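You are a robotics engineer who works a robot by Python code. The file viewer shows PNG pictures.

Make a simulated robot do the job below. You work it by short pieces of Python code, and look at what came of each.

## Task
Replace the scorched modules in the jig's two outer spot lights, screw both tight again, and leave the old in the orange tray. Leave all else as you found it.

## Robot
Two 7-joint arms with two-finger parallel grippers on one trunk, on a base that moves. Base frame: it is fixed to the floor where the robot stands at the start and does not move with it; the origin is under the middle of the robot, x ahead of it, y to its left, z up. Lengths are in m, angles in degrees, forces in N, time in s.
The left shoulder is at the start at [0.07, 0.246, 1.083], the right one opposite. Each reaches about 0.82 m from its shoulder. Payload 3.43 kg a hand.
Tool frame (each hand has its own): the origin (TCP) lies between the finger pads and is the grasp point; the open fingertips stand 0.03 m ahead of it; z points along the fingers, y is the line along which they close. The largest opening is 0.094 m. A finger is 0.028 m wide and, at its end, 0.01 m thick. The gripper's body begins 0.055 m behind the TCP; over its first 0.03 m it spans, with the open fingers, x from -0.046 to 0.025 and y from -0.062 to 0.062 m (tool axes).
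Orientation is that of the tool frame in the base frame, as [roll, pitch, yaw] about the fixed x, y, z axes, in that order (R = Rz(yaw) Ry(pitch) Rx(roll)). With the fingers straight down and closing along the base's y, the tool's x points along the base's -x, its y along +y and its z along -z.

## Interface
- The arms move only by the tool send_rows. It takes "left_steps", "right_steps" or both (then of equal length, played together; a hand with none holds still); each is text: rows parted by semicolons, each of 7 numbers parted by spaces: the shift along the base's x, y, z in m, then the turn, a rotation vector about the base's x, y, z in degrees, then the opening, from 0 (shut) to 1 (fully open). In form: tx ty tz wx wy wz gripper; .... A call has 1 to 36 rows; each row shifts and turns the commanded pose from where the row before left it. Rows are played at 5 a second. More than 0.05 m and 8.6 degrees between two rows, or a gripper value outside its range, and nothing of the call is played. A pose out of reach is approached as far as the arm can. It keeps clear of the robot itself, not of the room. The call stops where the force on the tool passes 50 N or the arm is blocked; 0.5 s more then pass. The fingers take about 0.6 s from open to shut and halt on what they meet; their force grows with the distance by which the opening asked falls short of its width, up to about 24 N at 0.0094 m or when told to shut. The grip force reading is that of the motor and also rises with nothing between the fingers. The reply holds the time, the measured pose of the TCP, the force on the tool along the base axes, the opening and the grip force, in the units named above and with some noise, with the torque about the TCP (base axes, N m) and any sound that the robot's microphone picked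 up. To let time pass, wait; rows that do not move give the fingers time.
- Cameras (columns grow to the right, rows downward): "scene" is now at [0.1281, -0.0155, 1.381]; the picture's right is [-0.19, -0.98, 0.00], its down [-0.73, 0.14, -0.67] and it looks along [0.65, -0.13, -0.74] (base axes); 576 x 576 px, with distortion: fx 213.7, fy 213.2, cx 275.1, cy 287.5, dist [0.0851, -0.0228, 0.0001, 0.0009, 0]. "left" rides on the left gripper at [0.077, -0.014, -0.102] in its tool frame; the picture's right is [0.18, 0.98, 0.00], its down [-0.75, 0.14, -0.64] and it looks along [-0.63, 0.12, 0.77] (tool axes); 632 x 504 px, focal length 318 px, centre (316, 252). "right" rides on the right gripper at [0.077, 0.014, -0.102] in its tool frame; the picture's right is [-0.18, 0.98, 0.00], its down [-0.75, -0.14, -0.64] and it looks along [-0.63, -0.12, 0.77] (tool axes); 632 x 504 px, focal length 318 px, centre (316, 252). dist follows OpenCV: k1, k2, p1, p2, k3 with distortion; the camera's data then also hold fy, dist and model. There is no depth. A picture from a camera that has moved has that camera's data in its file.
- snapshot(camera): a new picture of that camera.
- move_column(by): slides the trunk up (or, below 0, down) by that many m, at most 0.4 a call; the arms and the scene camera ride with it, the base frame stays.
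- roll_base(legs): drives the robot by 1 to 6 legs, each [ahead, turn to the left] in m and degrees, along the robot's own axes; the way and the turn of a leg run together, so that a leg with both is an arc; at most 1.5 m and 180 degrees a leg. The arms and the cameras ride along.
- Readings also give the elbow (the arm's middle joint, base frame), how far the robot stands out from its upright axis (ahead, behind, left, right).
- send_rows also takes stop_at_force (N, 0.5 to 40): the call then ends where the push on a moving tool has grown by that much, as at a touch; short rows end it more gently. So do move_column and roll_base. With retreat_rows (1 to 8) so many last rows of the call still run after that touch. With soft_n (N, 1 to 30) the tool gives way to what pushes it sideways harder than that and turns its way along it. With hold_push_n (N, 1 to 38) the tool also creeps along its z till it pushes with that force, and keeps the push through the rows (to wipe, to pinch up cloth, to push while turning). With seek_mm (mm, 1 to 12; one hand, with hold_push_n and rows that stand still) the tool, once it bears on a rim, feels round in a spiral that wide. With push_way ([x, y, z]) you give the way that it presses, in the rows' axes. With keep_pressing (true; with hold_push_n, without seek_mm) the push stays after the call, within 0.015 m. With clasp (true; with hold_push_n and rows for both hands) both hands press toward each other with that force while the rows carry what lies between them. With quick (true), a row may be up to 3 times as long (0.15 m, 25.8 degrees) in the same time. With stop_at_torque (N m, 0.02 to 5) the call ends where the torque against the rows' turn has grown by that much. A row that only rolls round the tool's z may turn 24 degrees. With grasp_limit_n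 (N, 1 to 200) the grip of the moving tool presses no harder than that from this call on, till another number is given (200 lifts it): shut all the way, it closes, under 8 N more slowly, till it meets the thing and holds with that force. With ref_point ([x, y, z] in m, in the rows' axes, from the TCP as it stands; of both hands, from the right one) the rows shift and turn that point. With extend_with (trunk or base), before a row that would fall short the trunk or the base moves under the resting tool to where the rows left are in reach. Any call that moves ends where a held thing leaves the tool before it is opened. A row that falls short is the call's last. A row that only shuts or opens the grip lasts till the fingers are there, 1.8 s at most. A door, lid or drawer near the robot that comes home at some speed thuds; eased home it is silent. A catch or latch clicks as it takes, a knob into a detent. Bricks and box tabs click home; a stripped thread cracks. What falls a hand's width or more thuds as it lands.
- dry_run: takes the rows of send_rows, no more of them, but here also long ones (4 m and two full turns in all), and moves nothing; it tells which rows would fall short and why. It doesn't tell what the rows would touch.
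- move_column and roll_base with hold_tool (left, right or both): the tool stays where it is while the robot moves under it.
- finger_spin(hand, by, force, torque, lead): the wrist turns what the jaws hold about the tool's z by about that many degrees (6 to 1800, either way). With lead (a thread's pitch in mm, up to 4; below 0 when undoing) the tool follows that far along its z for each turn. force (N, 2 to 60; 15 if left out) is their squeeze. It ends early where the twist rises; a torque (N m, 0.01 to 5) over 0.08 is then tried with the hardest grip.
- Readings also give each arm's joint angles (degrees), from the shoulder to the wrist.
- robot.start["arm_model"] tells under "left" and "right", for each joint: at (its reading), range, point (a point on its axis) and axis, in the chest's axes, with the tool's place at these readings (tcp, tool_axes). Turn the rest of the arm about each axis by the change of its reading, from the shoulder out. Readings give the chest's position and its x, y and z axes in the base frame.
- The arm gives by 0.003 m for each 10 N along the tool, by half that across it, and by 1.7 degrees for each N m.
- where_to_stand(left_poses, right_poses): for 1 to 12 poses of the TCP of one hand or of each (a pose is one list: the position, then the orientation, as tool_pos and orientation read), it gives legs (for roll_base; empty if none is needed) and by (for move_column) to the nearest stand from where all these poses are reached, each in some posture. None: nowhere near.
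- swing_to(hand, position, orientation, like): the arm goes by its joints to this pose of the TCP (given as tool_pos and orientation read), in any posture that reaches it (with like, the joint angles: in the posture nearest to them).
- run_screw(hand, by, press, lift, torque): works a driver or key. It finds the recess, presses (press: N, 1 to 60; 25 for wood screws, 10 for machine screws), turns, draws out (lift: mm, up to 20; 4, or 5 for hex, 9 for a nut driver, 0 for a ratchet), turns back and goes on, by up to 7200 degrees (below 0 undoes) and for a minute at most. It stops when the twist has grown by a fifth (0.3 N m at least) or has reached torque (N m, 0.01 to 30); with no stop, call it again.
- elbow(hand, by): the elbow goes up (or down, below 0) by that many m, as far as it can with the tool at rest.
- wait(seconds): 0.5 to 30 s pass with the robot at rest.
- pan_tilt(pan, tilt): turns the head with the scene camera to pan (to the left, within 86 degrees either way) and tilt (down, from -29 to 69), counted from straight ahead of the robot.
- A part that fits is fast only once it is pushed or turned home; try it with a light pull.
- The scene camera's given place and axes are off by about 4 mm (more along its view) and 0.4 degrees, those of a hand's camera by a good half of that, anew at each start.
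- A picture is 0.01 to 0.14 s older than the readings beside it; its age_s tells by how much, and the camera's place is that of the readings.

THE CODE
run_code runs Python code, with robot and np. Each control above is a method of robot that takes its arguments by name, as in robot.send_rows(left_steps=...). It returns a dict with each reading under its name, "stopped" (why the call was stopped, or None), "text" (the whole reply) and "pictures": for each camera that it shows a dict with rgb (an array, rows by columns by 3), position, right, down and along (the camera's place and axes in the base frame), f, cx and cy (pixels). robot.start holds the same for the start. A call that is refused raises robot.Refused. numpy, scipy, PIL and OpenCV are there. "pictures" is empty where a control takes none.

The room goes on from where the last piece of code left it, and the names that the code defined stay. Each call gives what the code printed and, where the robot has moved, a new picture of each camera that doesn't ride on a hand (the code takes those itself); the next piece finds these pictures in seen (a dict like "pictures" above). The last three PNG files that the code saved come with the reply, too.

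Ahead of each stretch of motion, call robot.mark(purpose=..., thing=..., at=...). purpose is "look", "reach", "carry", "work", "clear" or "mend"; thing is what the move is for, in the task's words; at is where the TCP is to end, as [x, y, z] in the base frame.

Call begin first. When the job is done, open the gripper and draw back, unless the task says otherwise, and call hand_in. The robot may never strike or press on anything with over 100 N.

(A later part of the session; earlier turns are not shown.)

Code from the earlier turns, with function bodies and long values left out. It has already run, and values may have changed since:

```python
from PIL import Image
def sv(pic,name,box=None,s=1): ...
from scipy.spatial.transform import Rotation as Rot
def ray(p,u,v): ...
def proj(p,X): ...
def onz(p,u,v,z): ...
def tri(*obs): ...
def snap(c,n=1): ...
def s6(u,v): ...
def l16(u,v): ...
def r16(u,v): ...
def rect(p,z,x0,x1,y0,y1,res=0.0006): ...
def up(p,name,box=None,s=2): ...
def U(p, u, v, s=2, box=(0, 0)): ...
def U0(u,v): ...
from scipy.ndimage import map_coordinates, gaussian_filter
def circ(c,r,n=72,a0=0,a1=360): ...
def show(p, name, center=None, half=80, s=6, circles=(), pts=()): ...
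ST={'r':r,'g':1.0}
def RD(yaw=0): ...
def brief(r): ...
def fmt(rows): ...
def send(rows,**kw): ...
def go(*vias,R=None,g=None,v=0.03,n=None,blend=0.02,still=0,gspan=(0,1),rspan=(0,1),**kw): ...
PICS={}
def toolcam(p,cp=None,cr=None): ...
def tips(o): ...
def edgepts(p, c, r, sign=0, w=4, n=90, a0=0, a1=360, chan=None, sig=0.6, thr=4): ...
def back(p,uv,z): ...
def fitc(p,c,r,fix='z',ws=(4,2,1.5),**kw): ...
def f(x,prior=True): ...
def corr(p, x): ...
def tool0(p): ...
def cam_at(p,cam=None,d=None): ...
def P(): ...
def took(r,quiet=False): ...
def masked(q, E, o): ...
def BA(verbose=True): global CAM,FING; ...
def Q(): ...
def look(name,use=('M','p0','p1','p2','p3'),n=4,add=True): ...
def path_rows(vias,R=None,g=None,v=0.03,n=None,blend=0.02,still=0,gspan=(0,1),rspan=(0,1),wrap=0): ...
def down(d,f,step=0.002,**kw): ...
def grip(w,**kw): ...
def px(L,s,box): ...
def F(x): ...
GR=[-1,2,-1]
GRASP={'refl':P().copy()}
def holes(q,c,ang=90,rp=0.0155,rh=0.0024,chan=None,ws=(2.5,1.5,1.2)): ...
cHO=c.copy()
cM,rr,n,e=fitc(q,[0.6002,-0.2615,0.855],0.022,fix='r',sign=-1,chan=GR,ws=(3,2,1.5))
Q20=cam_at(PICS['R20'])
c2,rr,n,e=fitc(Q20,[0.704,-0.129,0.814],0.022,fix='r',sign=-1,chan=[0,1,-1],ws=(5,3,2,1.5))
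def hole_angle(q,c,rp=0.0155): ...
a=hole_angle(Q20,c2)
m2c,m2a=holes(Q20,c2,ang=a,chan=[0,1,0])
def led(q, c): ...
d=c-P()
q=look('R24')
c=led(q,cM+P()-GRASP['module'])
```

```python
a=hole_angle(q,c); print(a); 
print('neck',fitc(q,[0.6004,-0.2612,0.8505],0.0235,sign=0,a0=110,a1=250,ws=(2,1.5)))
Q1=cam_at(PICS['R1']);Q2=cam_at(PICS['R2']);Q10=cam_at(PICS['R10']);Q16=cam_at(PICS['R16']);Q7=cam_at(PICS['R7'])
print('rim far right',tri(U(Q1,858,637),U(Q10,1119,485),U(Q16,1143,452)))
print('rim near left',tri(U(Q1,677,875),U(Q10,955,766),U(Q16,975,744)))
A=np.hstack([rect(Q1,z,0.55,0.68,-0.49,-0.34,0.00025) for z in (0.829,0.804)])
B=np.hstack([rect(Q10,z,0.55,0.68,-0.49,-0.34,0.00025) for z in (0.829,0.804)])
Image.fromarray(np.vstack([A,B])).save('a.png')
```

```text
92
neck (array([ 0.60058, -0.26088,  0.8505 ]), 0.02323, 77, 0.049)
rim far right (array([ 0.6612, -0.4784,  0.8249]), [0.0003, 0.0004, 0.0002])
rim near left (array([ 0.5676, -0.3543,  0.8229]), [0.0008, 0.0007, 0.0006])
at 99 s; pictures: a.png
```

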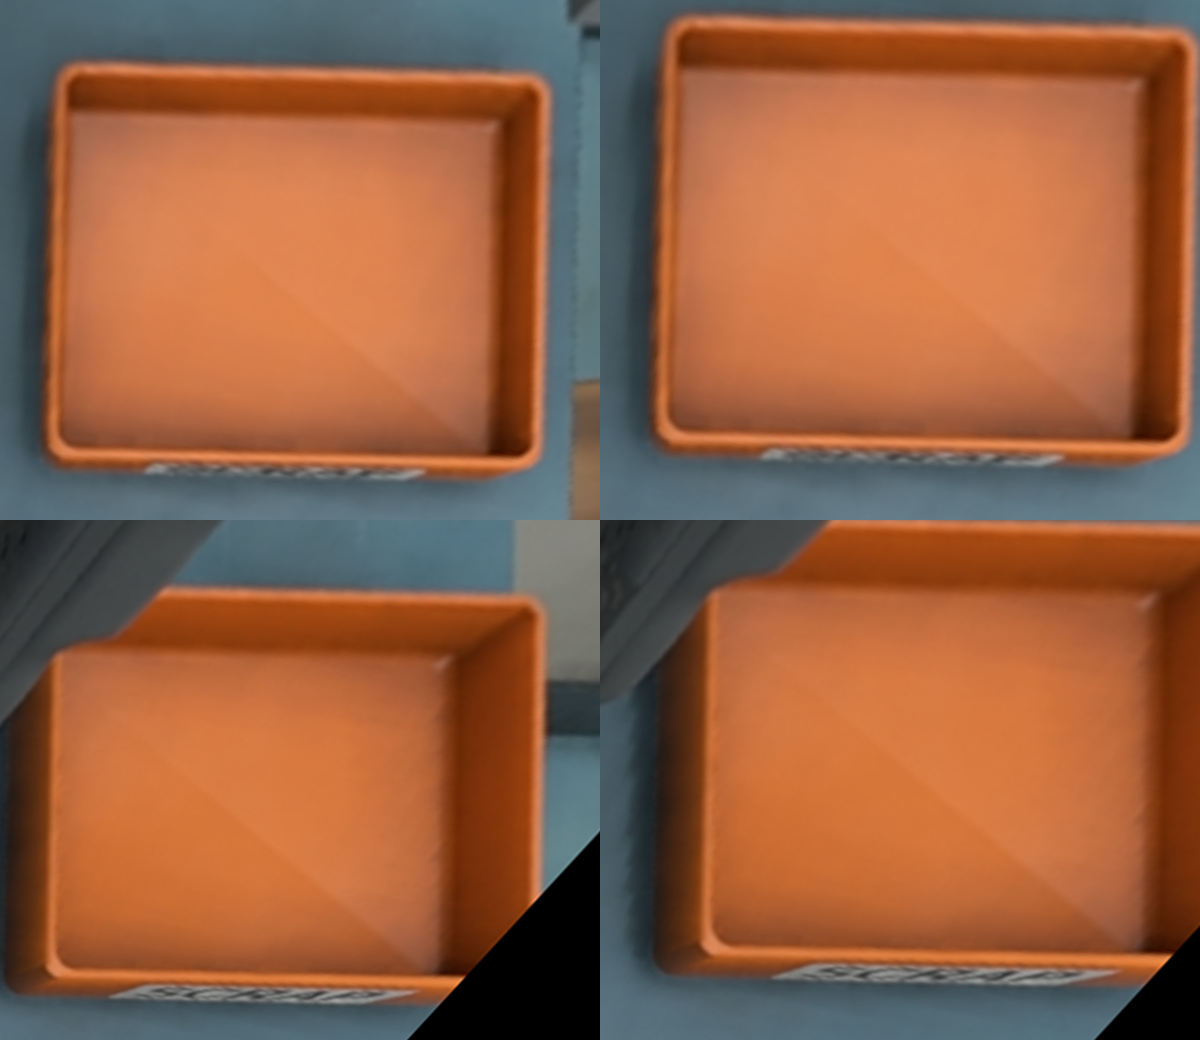

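```python
holes(q,c,ang=91,chan=[0,1,-1.2],ws=(1.5,1.2))
T1=[0.635,-0.426]
robot.mark(purpose='carry',thing='scorched module to the orange tray',at=[*T1,0.833])
go([0.615,-0.35,0.91],[*T1,0.89],[*T1,0.839],R=RD(-1),blend=0.03)
down(0.012,2,step=0.0015)
assert ST['r']['stopped']
q=look('R25',use=('p1','p2','p3'))
up(q,'r.png')
print(P())
```

```text
hole [ 0.59944 -0.24556  0.88531] 0.0021 17 0.082
  hole [ 0.60054 -0.27673  0.88531] 0.00297 15 0.015
  mid [ 599.99 -261.14  885.31] span 31.19 angle 92.02
t: 101.6 | tool_pos: [0.6351, -0.4265, 0.8391] | orientation: [-179.8, -0.2, 179.0] | ft_force: [0.1, 0.2, 0.2] | moment: [0.0, -0.01, -0.02] | opening: 0.0427 | grasp_force: 11.5 | joint angles: [140.7, 18.1, -16.6, 100.0, 6.3, -43.8, -7.9] | right joints allow a turn about the tool's z of: [210.0, -220.0] | chest position: [0.1602, -0.0012, 1.083]
t: 103.2 | tool_pos: [0.6352, -0.4263, 0.8339] | orientation: [-179.9, -0.2, 179.0] | ft_force: [1.4, 0.1, 0.5] | moment: [0.04, 0.01, -0.04] | opening: 0.0427 | grasp_force: 11.1 | joint angles: [140.1, 18.3, -16.4, 99.9, 6.2, -43.1, -8.0] | right joints allow a turn about the tool's z of: [210.0, -210.0] | chest position: [0.16, -0.001, 1.083] | stopped in row 5 (right hand): the force on the tool changed by as much as was asked; the commanded pose now lies on the row's line, as far along as the tool got
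R25 tcp [ 634.9 -426.2  834.2] lean [-0.19 -0.11] d [0. 0. 0. 0. 0. 0.] []
[ 0.63494528 -0.4261923   0.83419815]
at 103 s; pictures: scene, r.png
```

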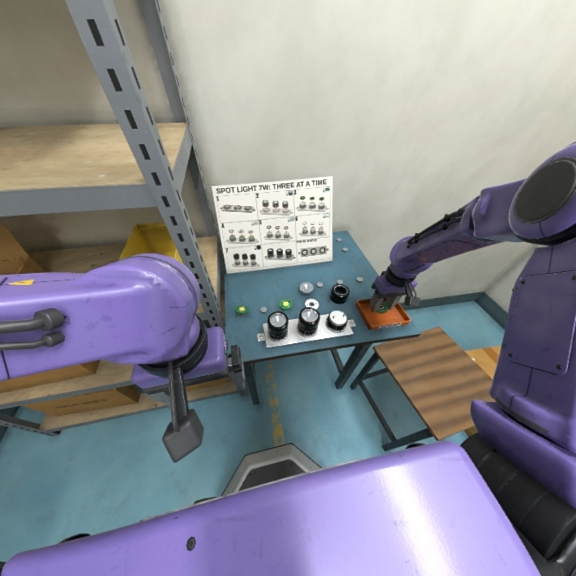

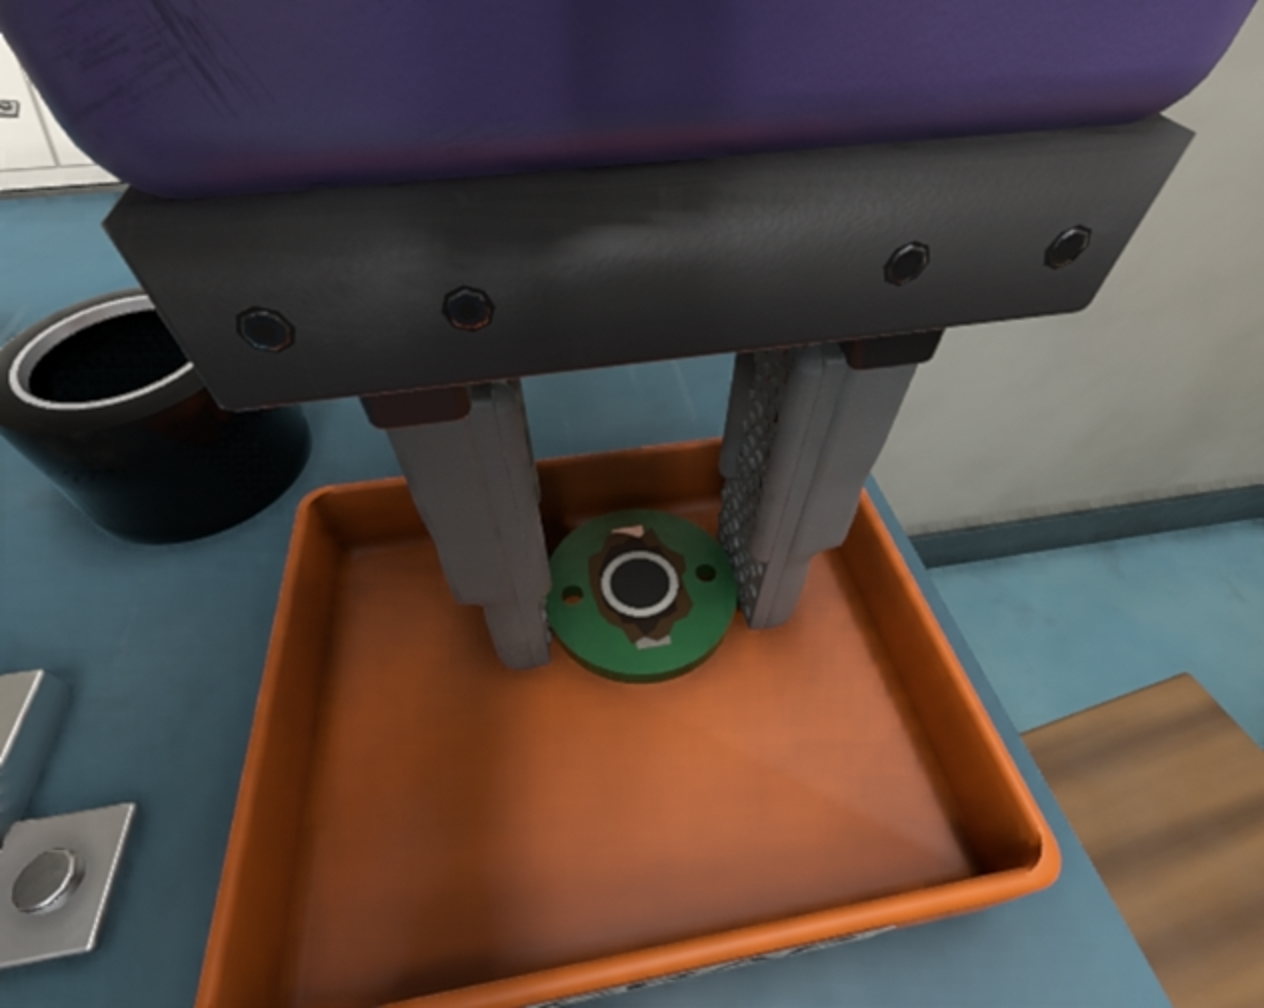

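```python
robot.mark(purpose='clear',thing='scorched module in the orange tray',at=[*T1,0.89])
t=P(); grip(0.051); ST['tcp']=t
robot.mark(purpose='reach',thing='new module',at=[m2c[0],m2c[1],0.838])
go([*P()[:2],0.90],[0.70,-0.30,0.905],[m2c[0],m2c[1],0.90],[m2c[0],m2c[1],0.858],R=RD(m2a-90.4),blend=0.035,rspan=(0.2,0.9),v=0.035)
q=look('R26',use=('p0','p1','p2','p3'))
c,rr,n,e=fitc(q,m2c,0.022,fix='r',sign=-1,chan=[0,1,-1],ws=(4,3,2,1.5)); print('m2',c,n,e)
m2c,m2a=holes(q,c,ang=hole_angle(q,c),chan=[0,1,0])
up(q,'r.png')
```

```text
t: 103.7 | tool_pos: [0.6353, -0.4263, 0.8339] | orientation: [-179.9, -0.2, 179.0] | ft_force: [0.5, 0.2, 0.8] | mean force: [0.12, 0.02, 0.58] | moment: [0.03, 0.01, -0.03] | opening: 0.0511 | grasp_force: 0.2 | joint angles: [140.1, 18.3, -16.4, 99.9, 6.2, -43.1, -8.0] | right joints allow a turn about the tool's z of: [210.0, -210.0] | chest position: [0.1601, -0.0011, 1.083]
t: 107.2 | tool_pos: [0.7048, -0.129, 0.8578] | orientation: [179.7, 0.0, -154.1] | ft_force: [-0.3, 0.0, -0.9] | moment: [0.03, -0.02, 0.0] | opening: 0.0511 | grasp_force: 0.0 | joint angles: [134.2, -8.8, 10.7, 87.8, 12.2, -53.5, 3.2] | right joints allow a turn about the tool's z of: [40.0, -230.0] | chest position: [0.1602, -0.0011, 1.083]
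R26 tcp [ 705.7 -128.3  858.2] lean [-0.09  0.27] d [ 0.05 -0.15  0.03  0.01  0.   -0.12] [('p0', 21, 0.14), ('p1', 36, 0.16)]
m2 [ 0.70415 -0.12884  0.8152 ] 89 0.06
  hole [ 0.69742 -0.11503  0.8152 ] 0.00234 40 0.044
  hole [ 0.71118 -0.14269  0.8152 ] 0.00232 40 0.002
  mid [ 704.3  -128.86  815.2 ] span 30.89 angle 116.45
at 107 s; pictures: scene, r.png
```

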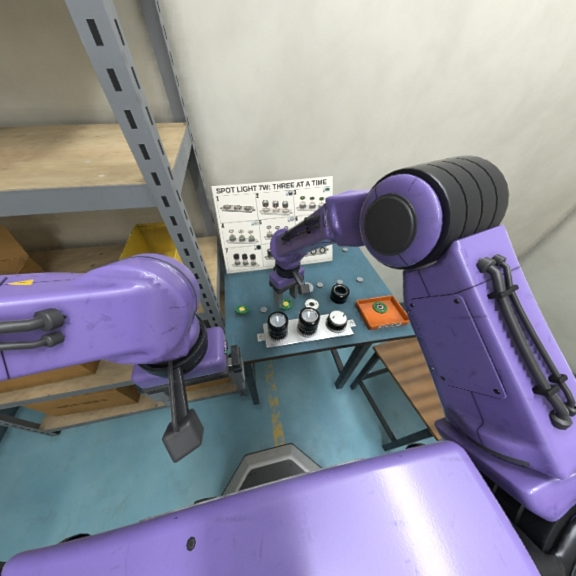

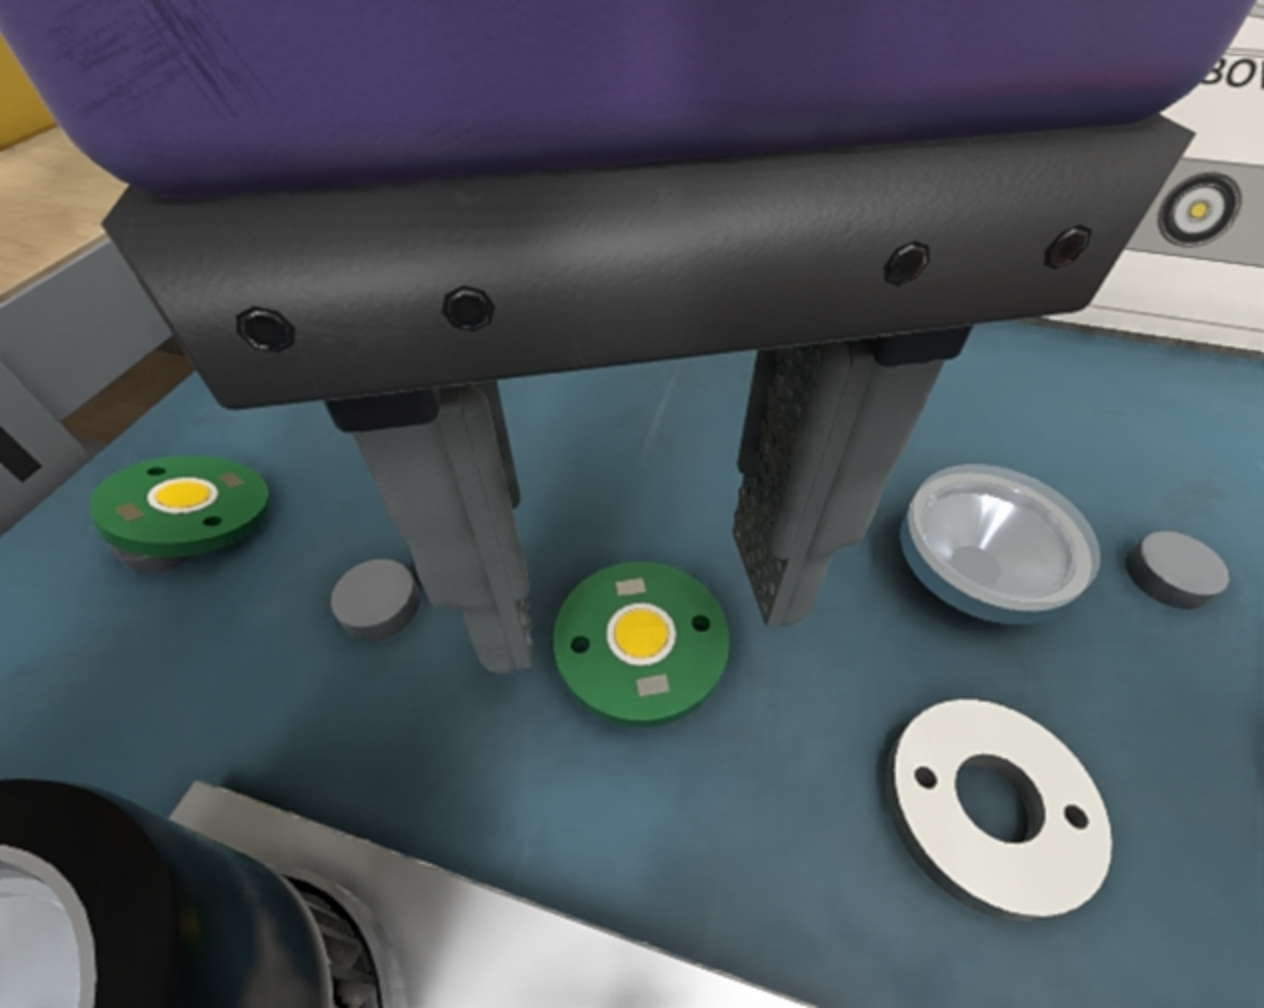

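```python
go([m2c[0],m2c[1],m2c[2]+0.0226],R=RD(m2a-90.4),v=0.01)
q=look('R27',use=('p0','p1','p2','p3'))
c,rr,n,e=fitc(q,m2c,0.022,fix='r',sign=-1,chan=[0,1,-1],ws=(3,2,1.5)); d=c-P(); print('m2',c,n,e,d*1000); led(q,c)
assert abs(d[0])<0.0015 and abs(d[1])<0.0015 and abs(d[2]+0.0226)<0.0012
send([[d[0]*0.7,d[1]*0.7,(d[2]+0.0226)*0.7,0,0,0,ST['g']],[0,0,0,0,0,0,0]],grasp_limit_n=7)
assert 0.041<ST['r']['right_opening']<0.045
robot.mark(purpose='carry',thing='new module to the right outer spot light',at=list(GRASP['module']))
send([[0,0,0,0,0,0,0]]+path_rows([[*P()[:2],0.895],[0.68,-0.2612,0.912],[0.632,-0.2612,0.905]],R=RD(0),blend=0.03,rspan=(0.15,0.9)),grasp_limit_n=11)
q=look('R28')
c,rr,n,e=fitc(q,P()+[0,0,-0.0226],0.022,fix='r',sign=-1,chan=GR,ws=(3,2,1.5)); d=c-P(); print('held',c,n,e,d*1000); led(q,c)
hm,ha=holes(q,c,ang=90,chan=[0,1,0])
print(show(q,'a.png',[0.612,-0.2615,0.865],90,6))
```

```text
t: 108.2 | tool_pos: [0.7043, -0.1291, 0.8376] | orientation: [-179.6, 0.0, -153.5] | ft_force: [0.1, 0.7, 0.9] | moment: [-0.04, -0.02, 0.01] | opening: 0.0511 | grasp_force: 0.0 | joint angles: [131.9, -9.6, 10.1, 87.9, 10.9, -50.3, 2.3] | right joints allow a turn about the tool's z of: [50.0, -220.0] | chest position: [0.1601, -0.0011, 1.083]
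R27 tcp [ 704.2 -129.3  837.3] lean [ 0.16 -0.3 ] d [-0.1  -0.51 -0.88  0.02 -0.   -0.08] [('p0', 20, 0.14), ('p1', 26, 0.17)]
m2 [ 0.7043  -0.12887  0.81501] 90 0.059 [  0.12110112   0.38611435 -22.2550211 ]
  led [ 703.98 -128.96  816.01] 0.00858 90 0.043 from tcp [ -0.2    0.3  -21.26]
t: 109.3 | tool_pos: [0.7032, -0.1289, 0.8377] | orientation: [-179.7, 0.1, -153.5] | ft_force: [0.0, 0.7, 0.4] | moment: [-0.01, 0.01, -0.01] | opening: 0.0435 | grasp_force: 6.6 | joint angles: [132.0, -9.6, 10.1, 88.0, 11.0, -50.3, 2.3] | right joints allow a turn about the tool's z of: [50.0, -220.0] | chest position: [0.1601, -0.001, 1.083]
t: 112.0 | tool_pos: [0.6333, -0.2615, 0.9048] | orientation: [180.0, 0.0, 179.8] | ft_force: [-0.3, -0.5, -0.8] | moment: [0.0, 0.01, 0.0] | opening: 0.0429 | grasp_force: 9.3 | joint angles: [152.6, 0.2, -2.3, 111.2, 14.0, -48.2, 9.6] | right joints allow a turn about the tool's z of: [80.0, -240.0] | chest position: [0.16, -0.0012, 1.083]
R28 tcp [ 632.9 -261.   905.1] lean [0.02 0.11] d [-0.67  0.4   0.52  0.06 -0.02  0.01] [('M', 36, 0.1), ('p0', 20, 0.08), ('p1', 36, 0.18)]
held [ 0.63418 -0.26102  0.882  ] 82 0.123 [  1.3258035    0.02278985 -23.11059099]
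  led [ 633.83 -260.9   883.  ] 0.00858 90 0.047 from tcp [  0.98   0.14 -22.11]
  hole [ 0.63438 -0.24543  0.882  ] 0.0024 27 0.053
  hole [ 0.63409 -0.27649  0.882  ] 0.00236 40 0.059
  mid [ 634.24 -260.96  882.  ] span 31.06 angle 89.47
(239, 260)
at 112 s; pictures: scene, a.png
```

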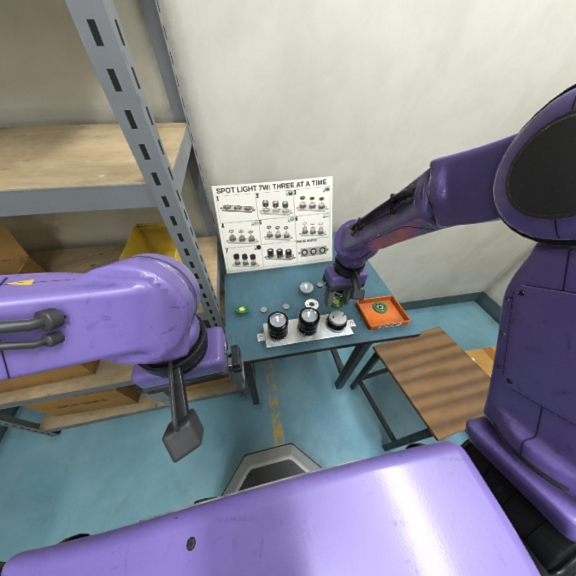

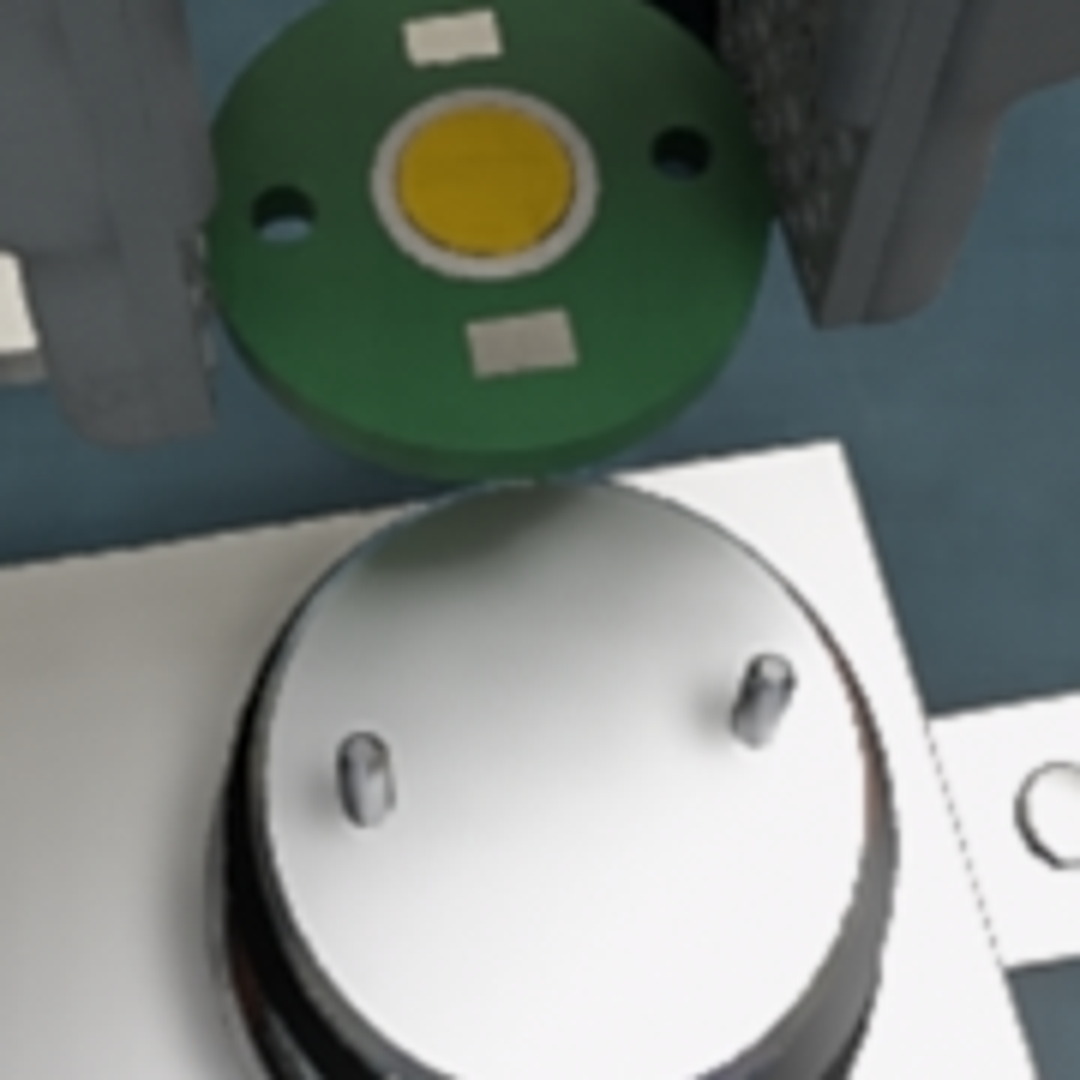

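```python
cN,rN,n,e=fitc(q,[0.6004,-0.2612,0.8505],0.0232,sign=-1,ws=(2.5,1.5)); print('neck',cN,rN,n,e)
for z in (0.861,0.8625,0.864):
    a_,b_=onz(*U(q,362,746,6,(239,260)),z),onz(*U(q,771,665,6,(239,260)),z); print(z,(a_+b_)/2,np.linalg.norm(a_-b_),np.degrees(np.arctan2(*(a_-b_)[[1,0]])))
pinA=np.degrees(np.arctan2(*(a_-b_)[[1,0]]))
offT=q['Rt'].T@(hm-q['t']); print(offT)
yaw=Rot.from_matrix(q['Rt']@RD(0).as_matrix().T).as_euler('xyz',degrees=True)[2]; print(yaw,pinA,ha)
```

```text
neck [ 0.60055 -0.26098  0.8505 ] 0.02333 80 0.046
0.861 [ 0.60131545 -0.26115473  0.861     ] 0.031140146088742812 90.32684993031428
0.8625 [ 0.60084088 -0.260983    0.8625    ] 0.03081932302524319 90.32684993031397
0.864 [ 0.60036631 -0.26081127  0.864     ] 0.03049849996174351 90.32684993031405
[-0.00137074  0.00004469  0.0231113 ]
-0.22219001571924235 90.32684993031405 89.46505816947766
at 112 s; pictures: none, as the robot has not moved
```

```python
AX=np.array([0.6006,-0.2610]); offT=np.array([-0.0012,0.0001,0.0228])
Rt=RD(0.62); tgt=AX-(Rt.as_matrix()@offT)[:2]
go([*tgt,0.902],[*tgt,0.893],R=Rt,v=0.012,blend=0.008)
q=look('R29')
hm,ha=holes(q,q['t']+q['Rt']@offT,ang=90,chan=[0,1,0],ws=(1.5,1.2))
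print('neck',fitc(q,[*AX,0.8505],0.0233,fix='both',sign=-1,a0=115,a1=245,ws=(2,1.5)))
print('err',(AX-hm[:2])*1000)
print(show(q,'a.png',[*AX,0.865],75,8,[([*AX,0.8505],0.0233)]))
```

```text
t: 113.5 | tool_pos: [0.5998, -0.2615, 0.8924] | orientation: [179.8, -0.4, -179.3] | ft_force: [0.6, -0.2, -0.5] | moment: [0.0, 0.02, -0.05] | opening: 0.0429 | grasp_force: 9.3 | joint angles: [155.3, 0.6, -2.4, 118.7, 12.2, -43.0, 7.0] | right joints allow a turn about the tool's z of: [80.0, -250.0] | chest position: [0.1605, -0.0012, 1.083]
R29 tcp [ 599.8 -261.7  892.8] lean [-0.39  0.17] d [-0.18 -0.72 -0.05 -0.01 -0.02  0.01] [('M', 36, 0.1), ('p0', 28, 0.17)]
  hole [ 0.6006  -0.24605  0.86995] 0.00239 28 0.041
  hole [ 0.60108 -0.27707  0.86995] 0.00222 26 0.032
  mid [ 600.84 -261.56  869.95] span 31.02 angle 90.89
neck (array([ 0.60058, -0.26087,  0.8505 ]), 0.0233, 49, 0.038)
err [-0.24  0.56]
(243, 221)
at 113 s; pictures: scene, a.png
```

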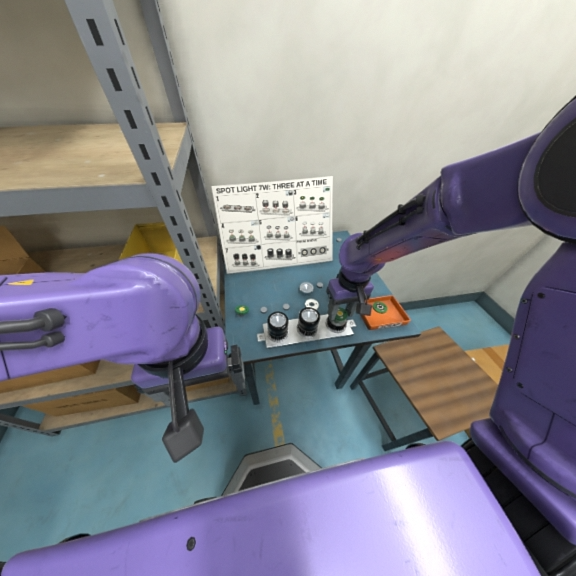

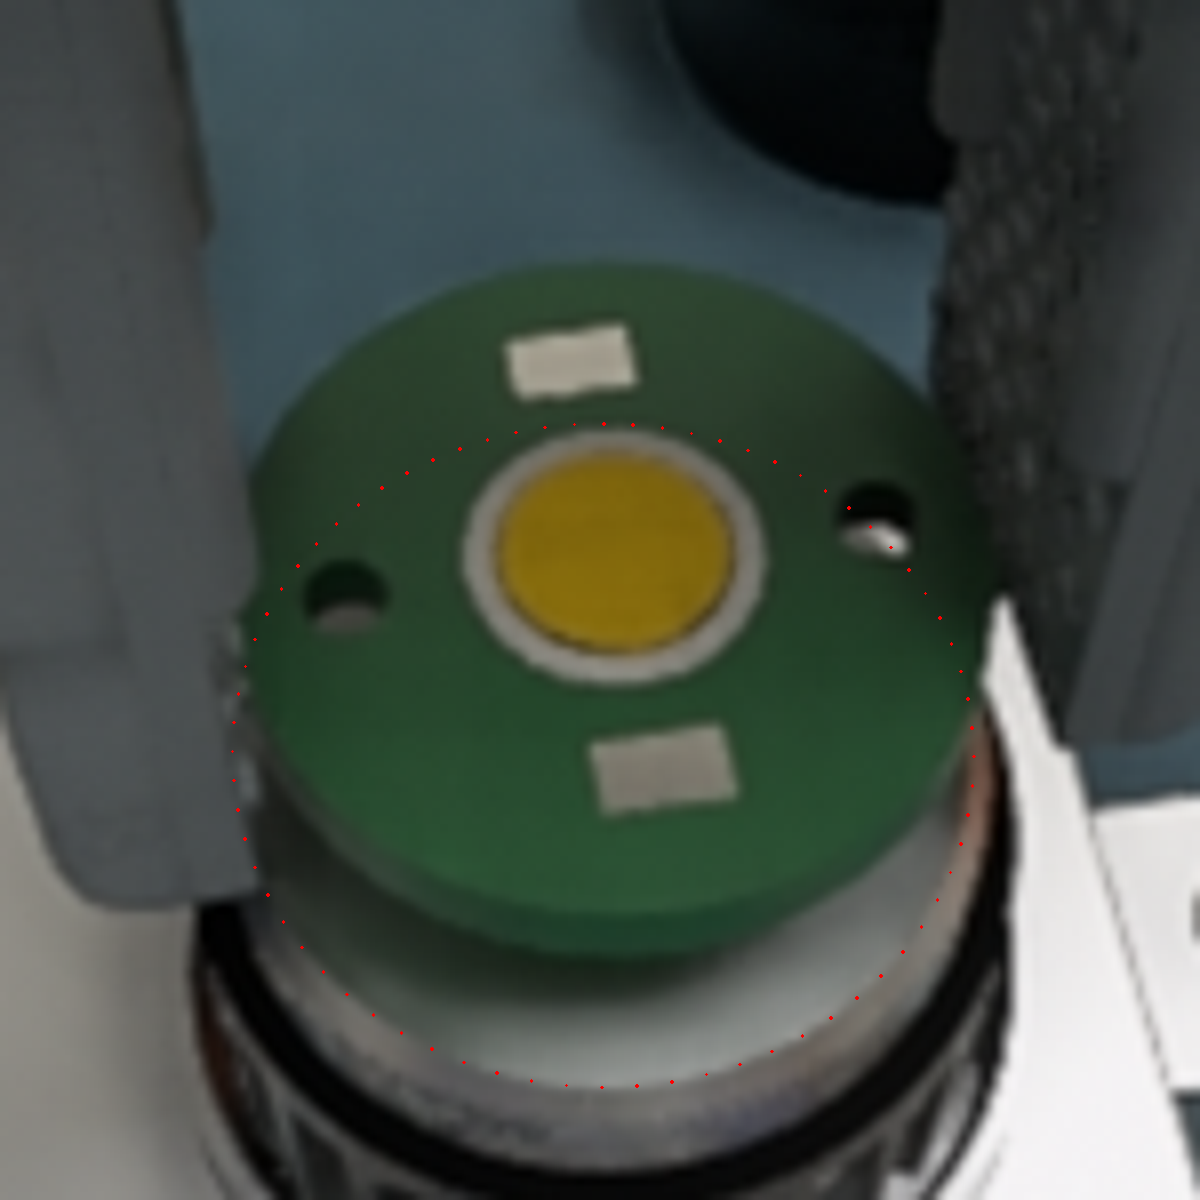

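```python
send([[-0.0002,0.00045,-0.001,0,0,0,0]]+[[0,0,-0.0016,0,0,0,0]]*11,stop_at_force=2.5)
q=look('R30')
c=led(q,q['t']+q['Rt']@offT)
print(show(q,'a.png',[*AX,0.855],75,8,[([*AX,0.8555],0.022)]))
```

```text
t: 116.5 | tool_pos: [0.5978, -0.2612, 0.8797] | orientation: [-179.8, -0.2, -179.2] | ft_force: [-0.6, 0.0, -0.2] | moment: [-0.03, -0.01, 0.01] | opening: 0.0428 | grasp_force: 10.9 | joint angles: [153.1, 0.4, -2.3, 118.8, 11.5, -40.1, 6.3] | right joints allow a turn about the tool's z of: [80.0, -240.0] | chest position: [0.16, -0.001, 1.0829] | stopped in row 12 (right hand): the force on the tool changed by as much as was asked; the commanded pose now lies on the row's line, as far along as the tool got
R30 tcp [ 599.1 -261.   878.2] lean [-0.15 -0.02] d [ 0.02 -0.07 -0.25  0.08 -0.08  0.01] [('M', 36, 0.1), ('p0', 18, 0.14)]
  led [ 599.96 -260.96  856.38] 0.0086 90 0.046 from tcp [  0.86   0.08 -21.8 ]
(244, 214)
at 117 s; pictures: scene, a.png
```

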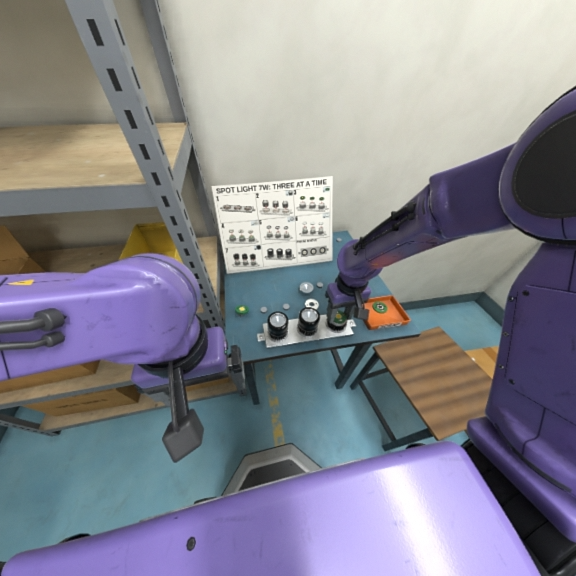

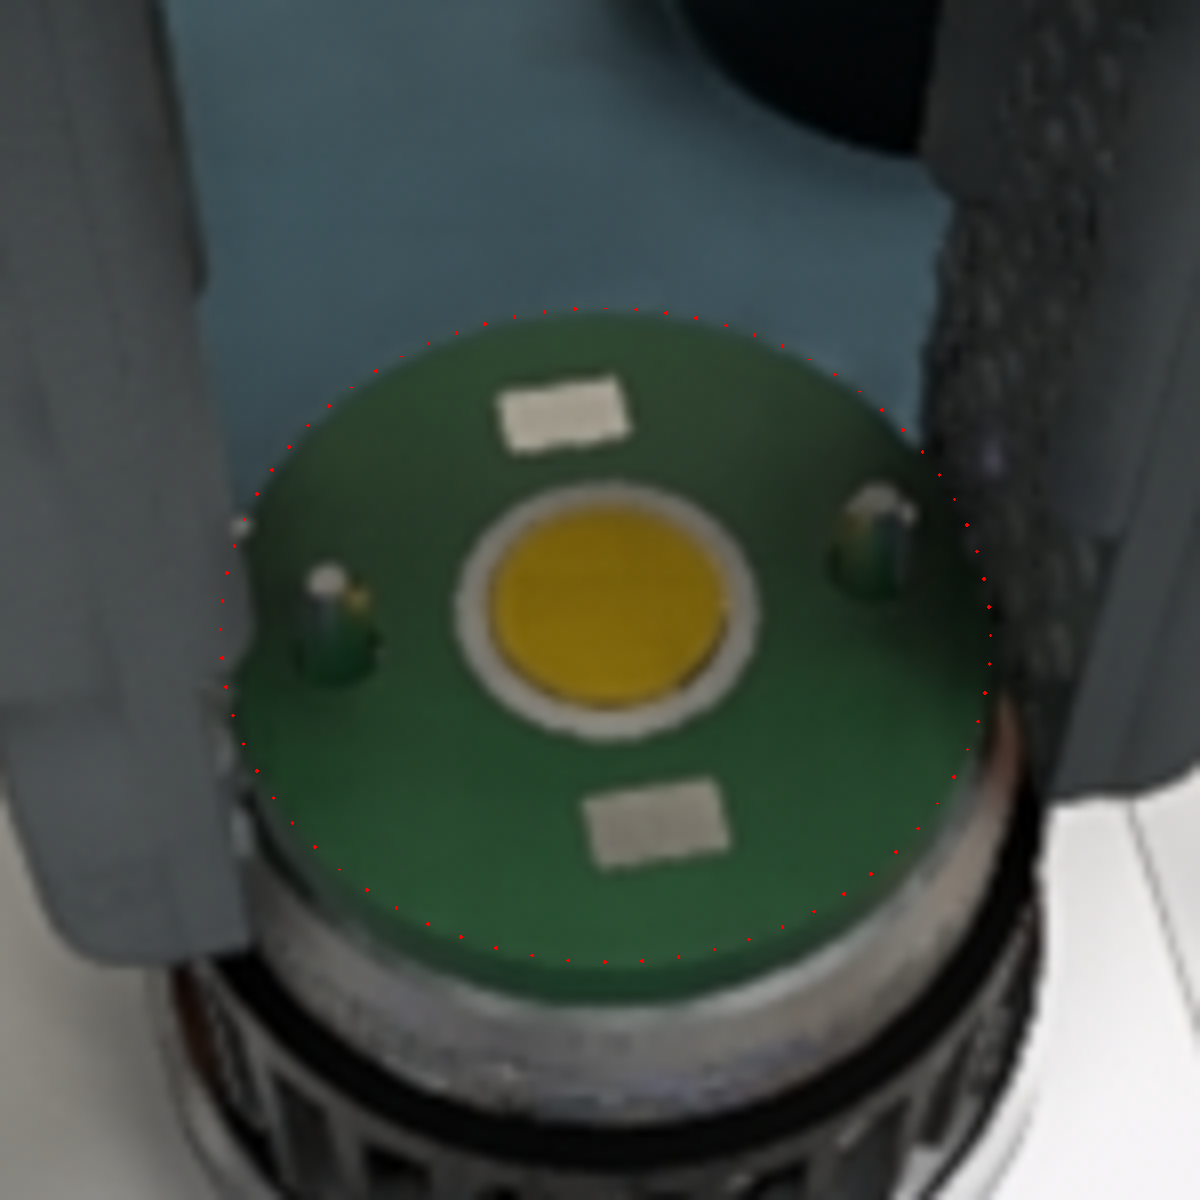

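```python
def Q():
    R_=Rot.from_matrix(ST['Rt']) if ST.get('tcp') is not None and ST.get('Rt') is not None else Rot.from_euler('xyz',ST['r']['right_orientation'],degrees=True)
    w=np.cross(R_.as_matrix()[:,2],[0,0,-1])
    if np.linalg.norm(w)<np.radians(0.6): R_=Rot.from_rotvec(0.6*w)*R_   # small leans are mostly lag: trim only a part
    return R_
def release(w):
    t=ST.get('tcp'); grip(w); ST['tcp']=t
def holder(q,c):
    cc,rr,n,e=fitc(q,c,0.00916,sign=1,ws=(4,2,1.5)); print('  bore',(cc*1000).round(2),rr,n,e,'from tcp',((cc-q['t'])*1000).round(2))
    return holes(q,cc,ang=hole_angle(q,cc))
robot.mark(purpose='clear',thing='new module in the right outer spot light',at=[*AX,0.91])
release(0.053)
robot.mark(purpose='reach',thing='holder of the right outer spot light',at=[cHO[0],cHO[1],0.83])
go([*P()[:2],0.912],[0.665,-0.255,0.912],[cHO[0],cHO[1],0.885],[cHO[0],cHO[1],0.845],R=RD(0),blend=0.02)
q=look('R31',use=('p0','p1','p2','p3'))
hm,ha=holder(q,cHO)
go([hm[0],hm[1],cHO[2]+0.0195],v=0.008)
q=look('R32',use=('p0','p1','p2','p3'))
c,rr,n,e=fitc(q,hm,0.022,fix='r',sign=-1,chan=[1,0,0],ws=(3,2,1.5)); d=c-P(); print(c,n,e,d*1000)
assert abs(d[0])<0.0015 and abs(d[1])<0.0015 and abs(d[2]+0.0195)<0.0015
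send([[d[0]*0.6,d[1]*0.7,0,0,0,0,ST['g']],[0,0,0,0,0,0,0]],grasp_limit_n=7)
assert 0.041<ST['r']['right_opening']<0.045
dzH=d[2]
robot.mark(purpose='carry',thing='holder back onto the pins of the right outer spot light',at=list(GRASP['holder']))
send([[0,0,0,0,0,0,0]]+path_rows([[*P()[:2],0.885],[0.67,-0.261,0.91],[0.63,-0.261,0.905]],R=RD(0),blend=0.025),grasp_limit_n=11)
q=look('R33')
hm,ha=holder(q,P()+[0,0,dzH]); offT=q['Rt'].T@(hm-q['t']); print(offT)
cM=led(q,[*AX,0.8555])
print(show(q,'a.png',[0.612,-0.2615,0.865],90,6))
```

```text
t: 117.1 | tool_pos: [0.5978, -0.2611, 0.8796] | orientation: [-179.8, -0.2, -179.2] | ft_force: [0.3, 0.8, -0.9] | mean force: [0.0, 0.11, 0.13] | moment: [-0.01, -0.01, 0.0] | opening: 0.0527 | grasp_force: 0.1 | joint angles: [153.1, 0.4, -2.3, 118.8, 11.5, -40.1, 6.3] | right joints allow a turn about the tool's z of: [80.0, -240.0] | chest position: [0.1601, -0.001, 1.083]
t: 119.2 | tool_pos: [0.6893, -0.2146, 0.8447] | orientation: [-179.7, -0.1, 179.8] | ft_force: [-0.8, 0.1, -0.3] | moment: [0.03, 0.01, 0.02] | opening: 0.0527 | grasp_force: 0.0 | joint angles: [136.1, -4.6, 1.5, 95.5, 15.6, -47.2, 14.3] | right joints allow a turn about the tool's z of: [70.0, -240.0] | chest position: [0.1603, -0.0009, 1.083]
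R31 tcp [ 690.  -213.9  844.8] lean [-0.19 -0.04] d [-0.02  0.15 -0.32  0.21  0.05  0.01] [('p3', 36, 0.19)]
  bore [ 689.08 -213.99  810.63] 0.00918 90 0.048 from tcp [ -0.88  -0.08 -34.22]
  hole [ 0.68889 -0.19852  0.81063] 0.00235 40 0.042
  hole [ 0.68914 -0.22946  0.81063] 0.00235 40 0.025
  mid [ 689.02 -213.99  810.63] span 30.94 angle 90.46
t: 120.2 | tool_pos: [0.687, -0.2139, 0.831] | orientation: [-179.7, 0.0, 179.8] | ft_force: [0.6, 0.6, -0.1] | moment: [0.02, -0.02, -0.01] | opening: 0.0527 | grasp_force: 0.0 | joint angles: [134.4, -4.8, 1.5, 95.7, 15.0, -44.8, 13.6] | right joints allow a turn about the tool's z of: [80.0, -240.0] | chest position: [0.1601, -0.001, 1.083]
R32 tcp [ 688.  -214.1  829.9] lean [-0.03 -0.3 ] d [0. 0. 0. 0. 0. 0.] []
[ 0.68921 -0.21459  0.81101] 90 0.047 [  1.23402695  -0.51536623 -18.84608095]
t: 121.2 | tool_pos: [0.6881, -0.2137, 0.8306] | orientation: [-179.7, 0.0, 179.8] | ft_force: [0.0, -0.5, 0.2] | moment: [-0.04, 0.03, 0.0] | opening: 0.0434 | grasp_force: 5.9 | joint angles: [134.2, -4.6, 1.4, 95.5, 15.0, -45.0, 13.6] | right joints allow a turn about the tool's z of: [80.0, -240.0] | chest position: [0.1601, -0.0009, 1.083]
t: 123.3 | tool_pos: [0.631, -0.2616, 0.9041] | orientation: [-179.7, 0.0, 179.9] | ft_force: [-0.3, -0.2, -1.1] | moment: [0.0, 0.0, -0.02] | opening: 0.0429 | grasp_force: 11.9 | joint angles: [152.6, 0.4, -2.2, 111.4, 13.1, -47.9, 10.1] | right joints allow a turn about the tool's z of: [80.0, -240.0] | chest position: [0.1599, -0.0011, 1.083]
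R33 tcp [ 631.5 -261.6  904.1] lean [-0.01 -0.16] d [-0.44 -0.21  0.39  0.08 -0.01 -0.03] [('M', 36, 0.11), ('p0', 18, 0.08), ('p1', 36, 0.21)]
  bore [ 632.11 -261.42  885.3 ] 0.00923 90 0.047 from tcp [  0.58   0.15 -18.85]
  hole [ 0.63198 -0.24599  0.8853 ] 0.00238 40 0.004
  hole [ 0.63228 -0.27686  0.8853 ] 0.00235 40 0.046
  mid [ 632.13 -261.42  885.3 ] span 30.87 angle 90.56
[-0.00059783  0.00019614  0.01884766]
  led [ 600.01 -260.68  856.5 ] 0.00857 90 0.041 from tcp [-31.52   0.89 -47.65]
(237, 257)
at 123 s; pictures: scene, a.png
```

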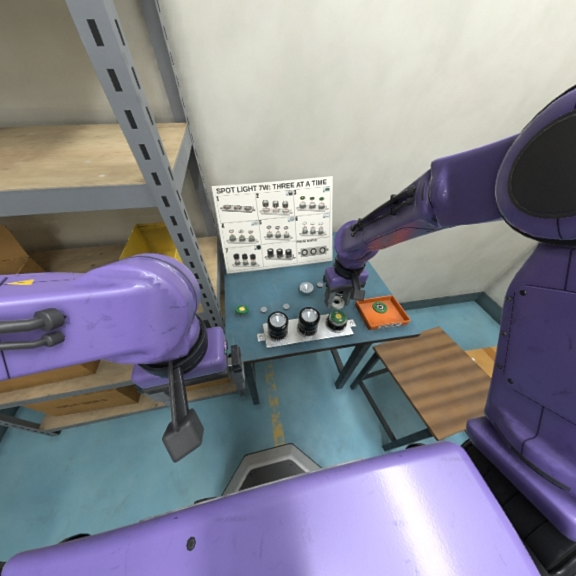

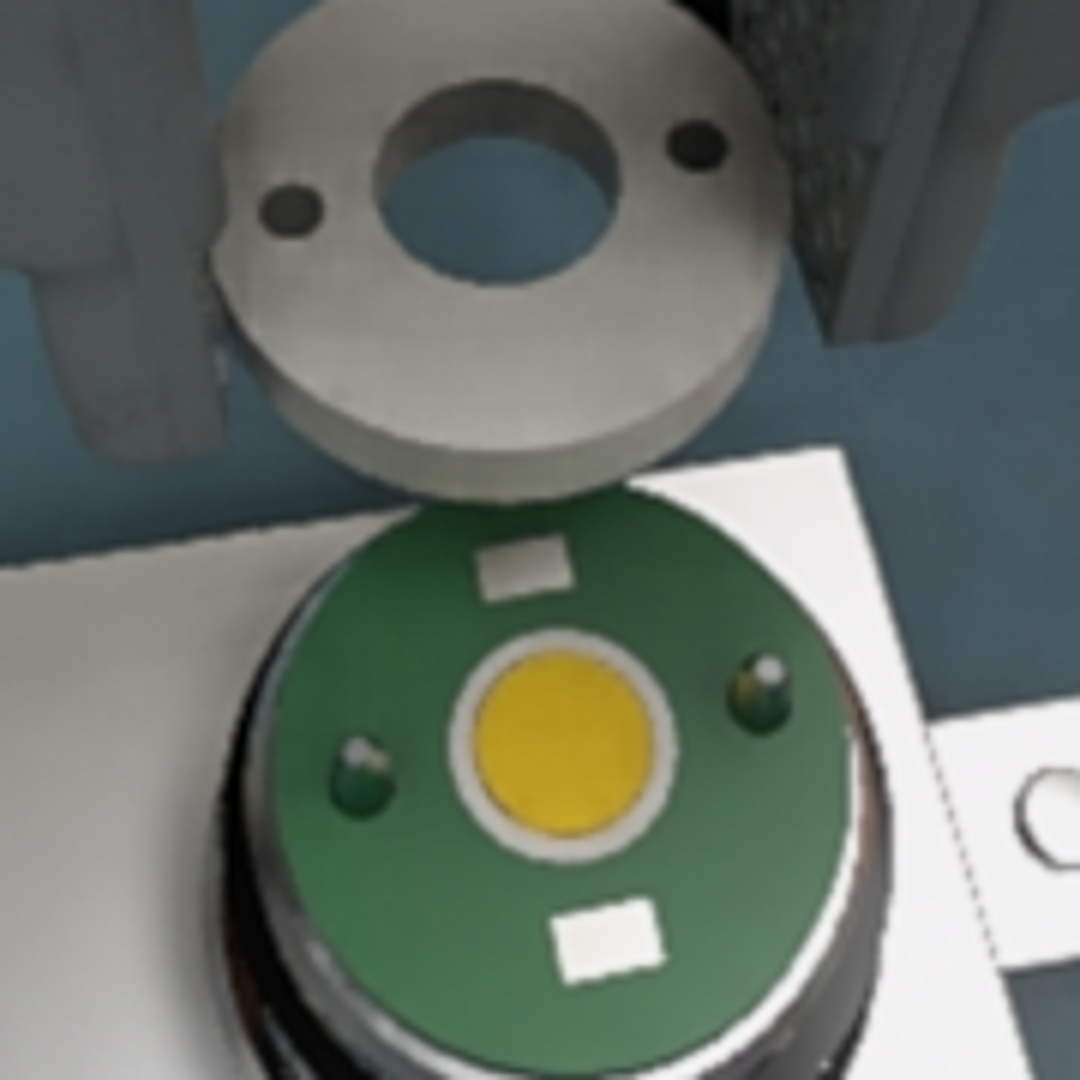

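```python
a_,b_=onz(*U(q,358,749,6,(237,257)),0.8625),onz(*U(q,769,669,6,(237,257)),0.8625); print((a_+b_)/2,np.linalg.norm(a_-b_),np.degrees(np.arctan2(*(a_-b_)[[1,0]])))
AX=((a_+b_)/2)[:2]*0.6+cM[:2]*0.4; print(AX)
Rt=RD(-0.2); tgt=AX-(Rt.as_matrix()@offT)[:2]
go([*tgt,0.902],[*tgt,0.892],R=Rt,v=0.012,blend=0.008)
q=look('R34')
hm,ha=holder(q,q['t']+q['Rt']@offT); e=AX-hm[:2]; print('err',e*1000)
assert np.linalg.norm(e)<0.0015
send([[e[0]*0.7,e[1]*0.8,-0.001,0,0,0,0]]+[[0,0,-0.0016,0,0,0,0]]*8,stop_at_force=2.5)
q=look('R35')
hm,ha=holder(q,q['t']+q['Rt']@offT)
print(show(q,'a.png',[*AX,0.858],75,8,[([*AX,0.8637],0.022)]))
```

```text
[ 0.60041566 -0.26080925  0.8625    ] 0.030884722959063932 90.40258814840874
[ 0.6002534  -0.26075755]
t: 124.8 | tool_pos: [0.5998, -0.2612, 0.8922] | orientation: [-179.7, 0.0, 179.9] | ft_force: [0.6, -0.1, 0.3] | moment: [0.0, -0.01, 0.02] | opening: 0.0429 | grasp_force: 11.6 | joint angles: [155.4, 0.3, -2.2, 118.9, 11.7, -42.4, 8.4] | right joints allow a turn about the tool's z of: [80.0, -250.0] | chest position: [0.1599, -0.001, 1.083]
R34 tcp [ 599.3 -260.7  892.5] lean [-0.06 -0.16] d [-0.22 -0.02  0.73  0.06 -0.04 -0.01] [('M', 36, 0.1), ('p0', 25, 0.14)]
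  bore [ 599.93 -260.6   873.67] 0.00917 90 0.048 from tcp [  0.6    0.15 -18.84]
  hole [ 0.59977 -0.24517  0.87367] 0.00239 40 0.005
  hole [ 0.60003 -0.27604  0.87367] 0.00234 40 0.005
  mid [ 599.9  -260.6   873.67] span 30.87 angle 90.48
err [ 0.35339561 -0.15254908]
t: 127.0 | tool_pos: [0.5993, -0.2611, 0.8836] | orientation: [179.7, 0.1, 179.7] | ft_force: [0.4, -0.5, 0.9] | moment: [-0.01, -0.02, -0.02] | opening: 0.0429 | grasp_force: 12.0 | joint angles: [154.1, 0.9, -2.3, 119.0, 11.3, -40.6, 7.5] | right joints allow a turn about the tool's z of: [90.0, -250.0] | chest position: [0.16, -0.001, 1.083] | stopped in row 9 (right hand): the force on the tool changed by as much as was asked; the commanded pose now lies on the row's line, as far along as the tool got
R35 tcp [ 598.8 -261.2  883.3] lean [0.06 0.3 ] d [-0.62 -0.65 -0.39 -0.05 -0.01  0.04] [('M', 36, 0.1), ('p0', 19, 0.12)]
  bore [ 599.46 -260.9   864.42] 0.00919 90 0.045 from tcp [  0.63   0.31 -18.85]
  hole [ 0.59937 -0.24547  0.86442] 0.00241 40 0.008
  hole [ 0.59941 -0.27629  0.86442] 0.00237 40 0.046
  mid [ 599.39 -260.88  864.42] span 30.82 angle 90.07
(243, 217)
at 127 s; pictures: scene, a.png
```

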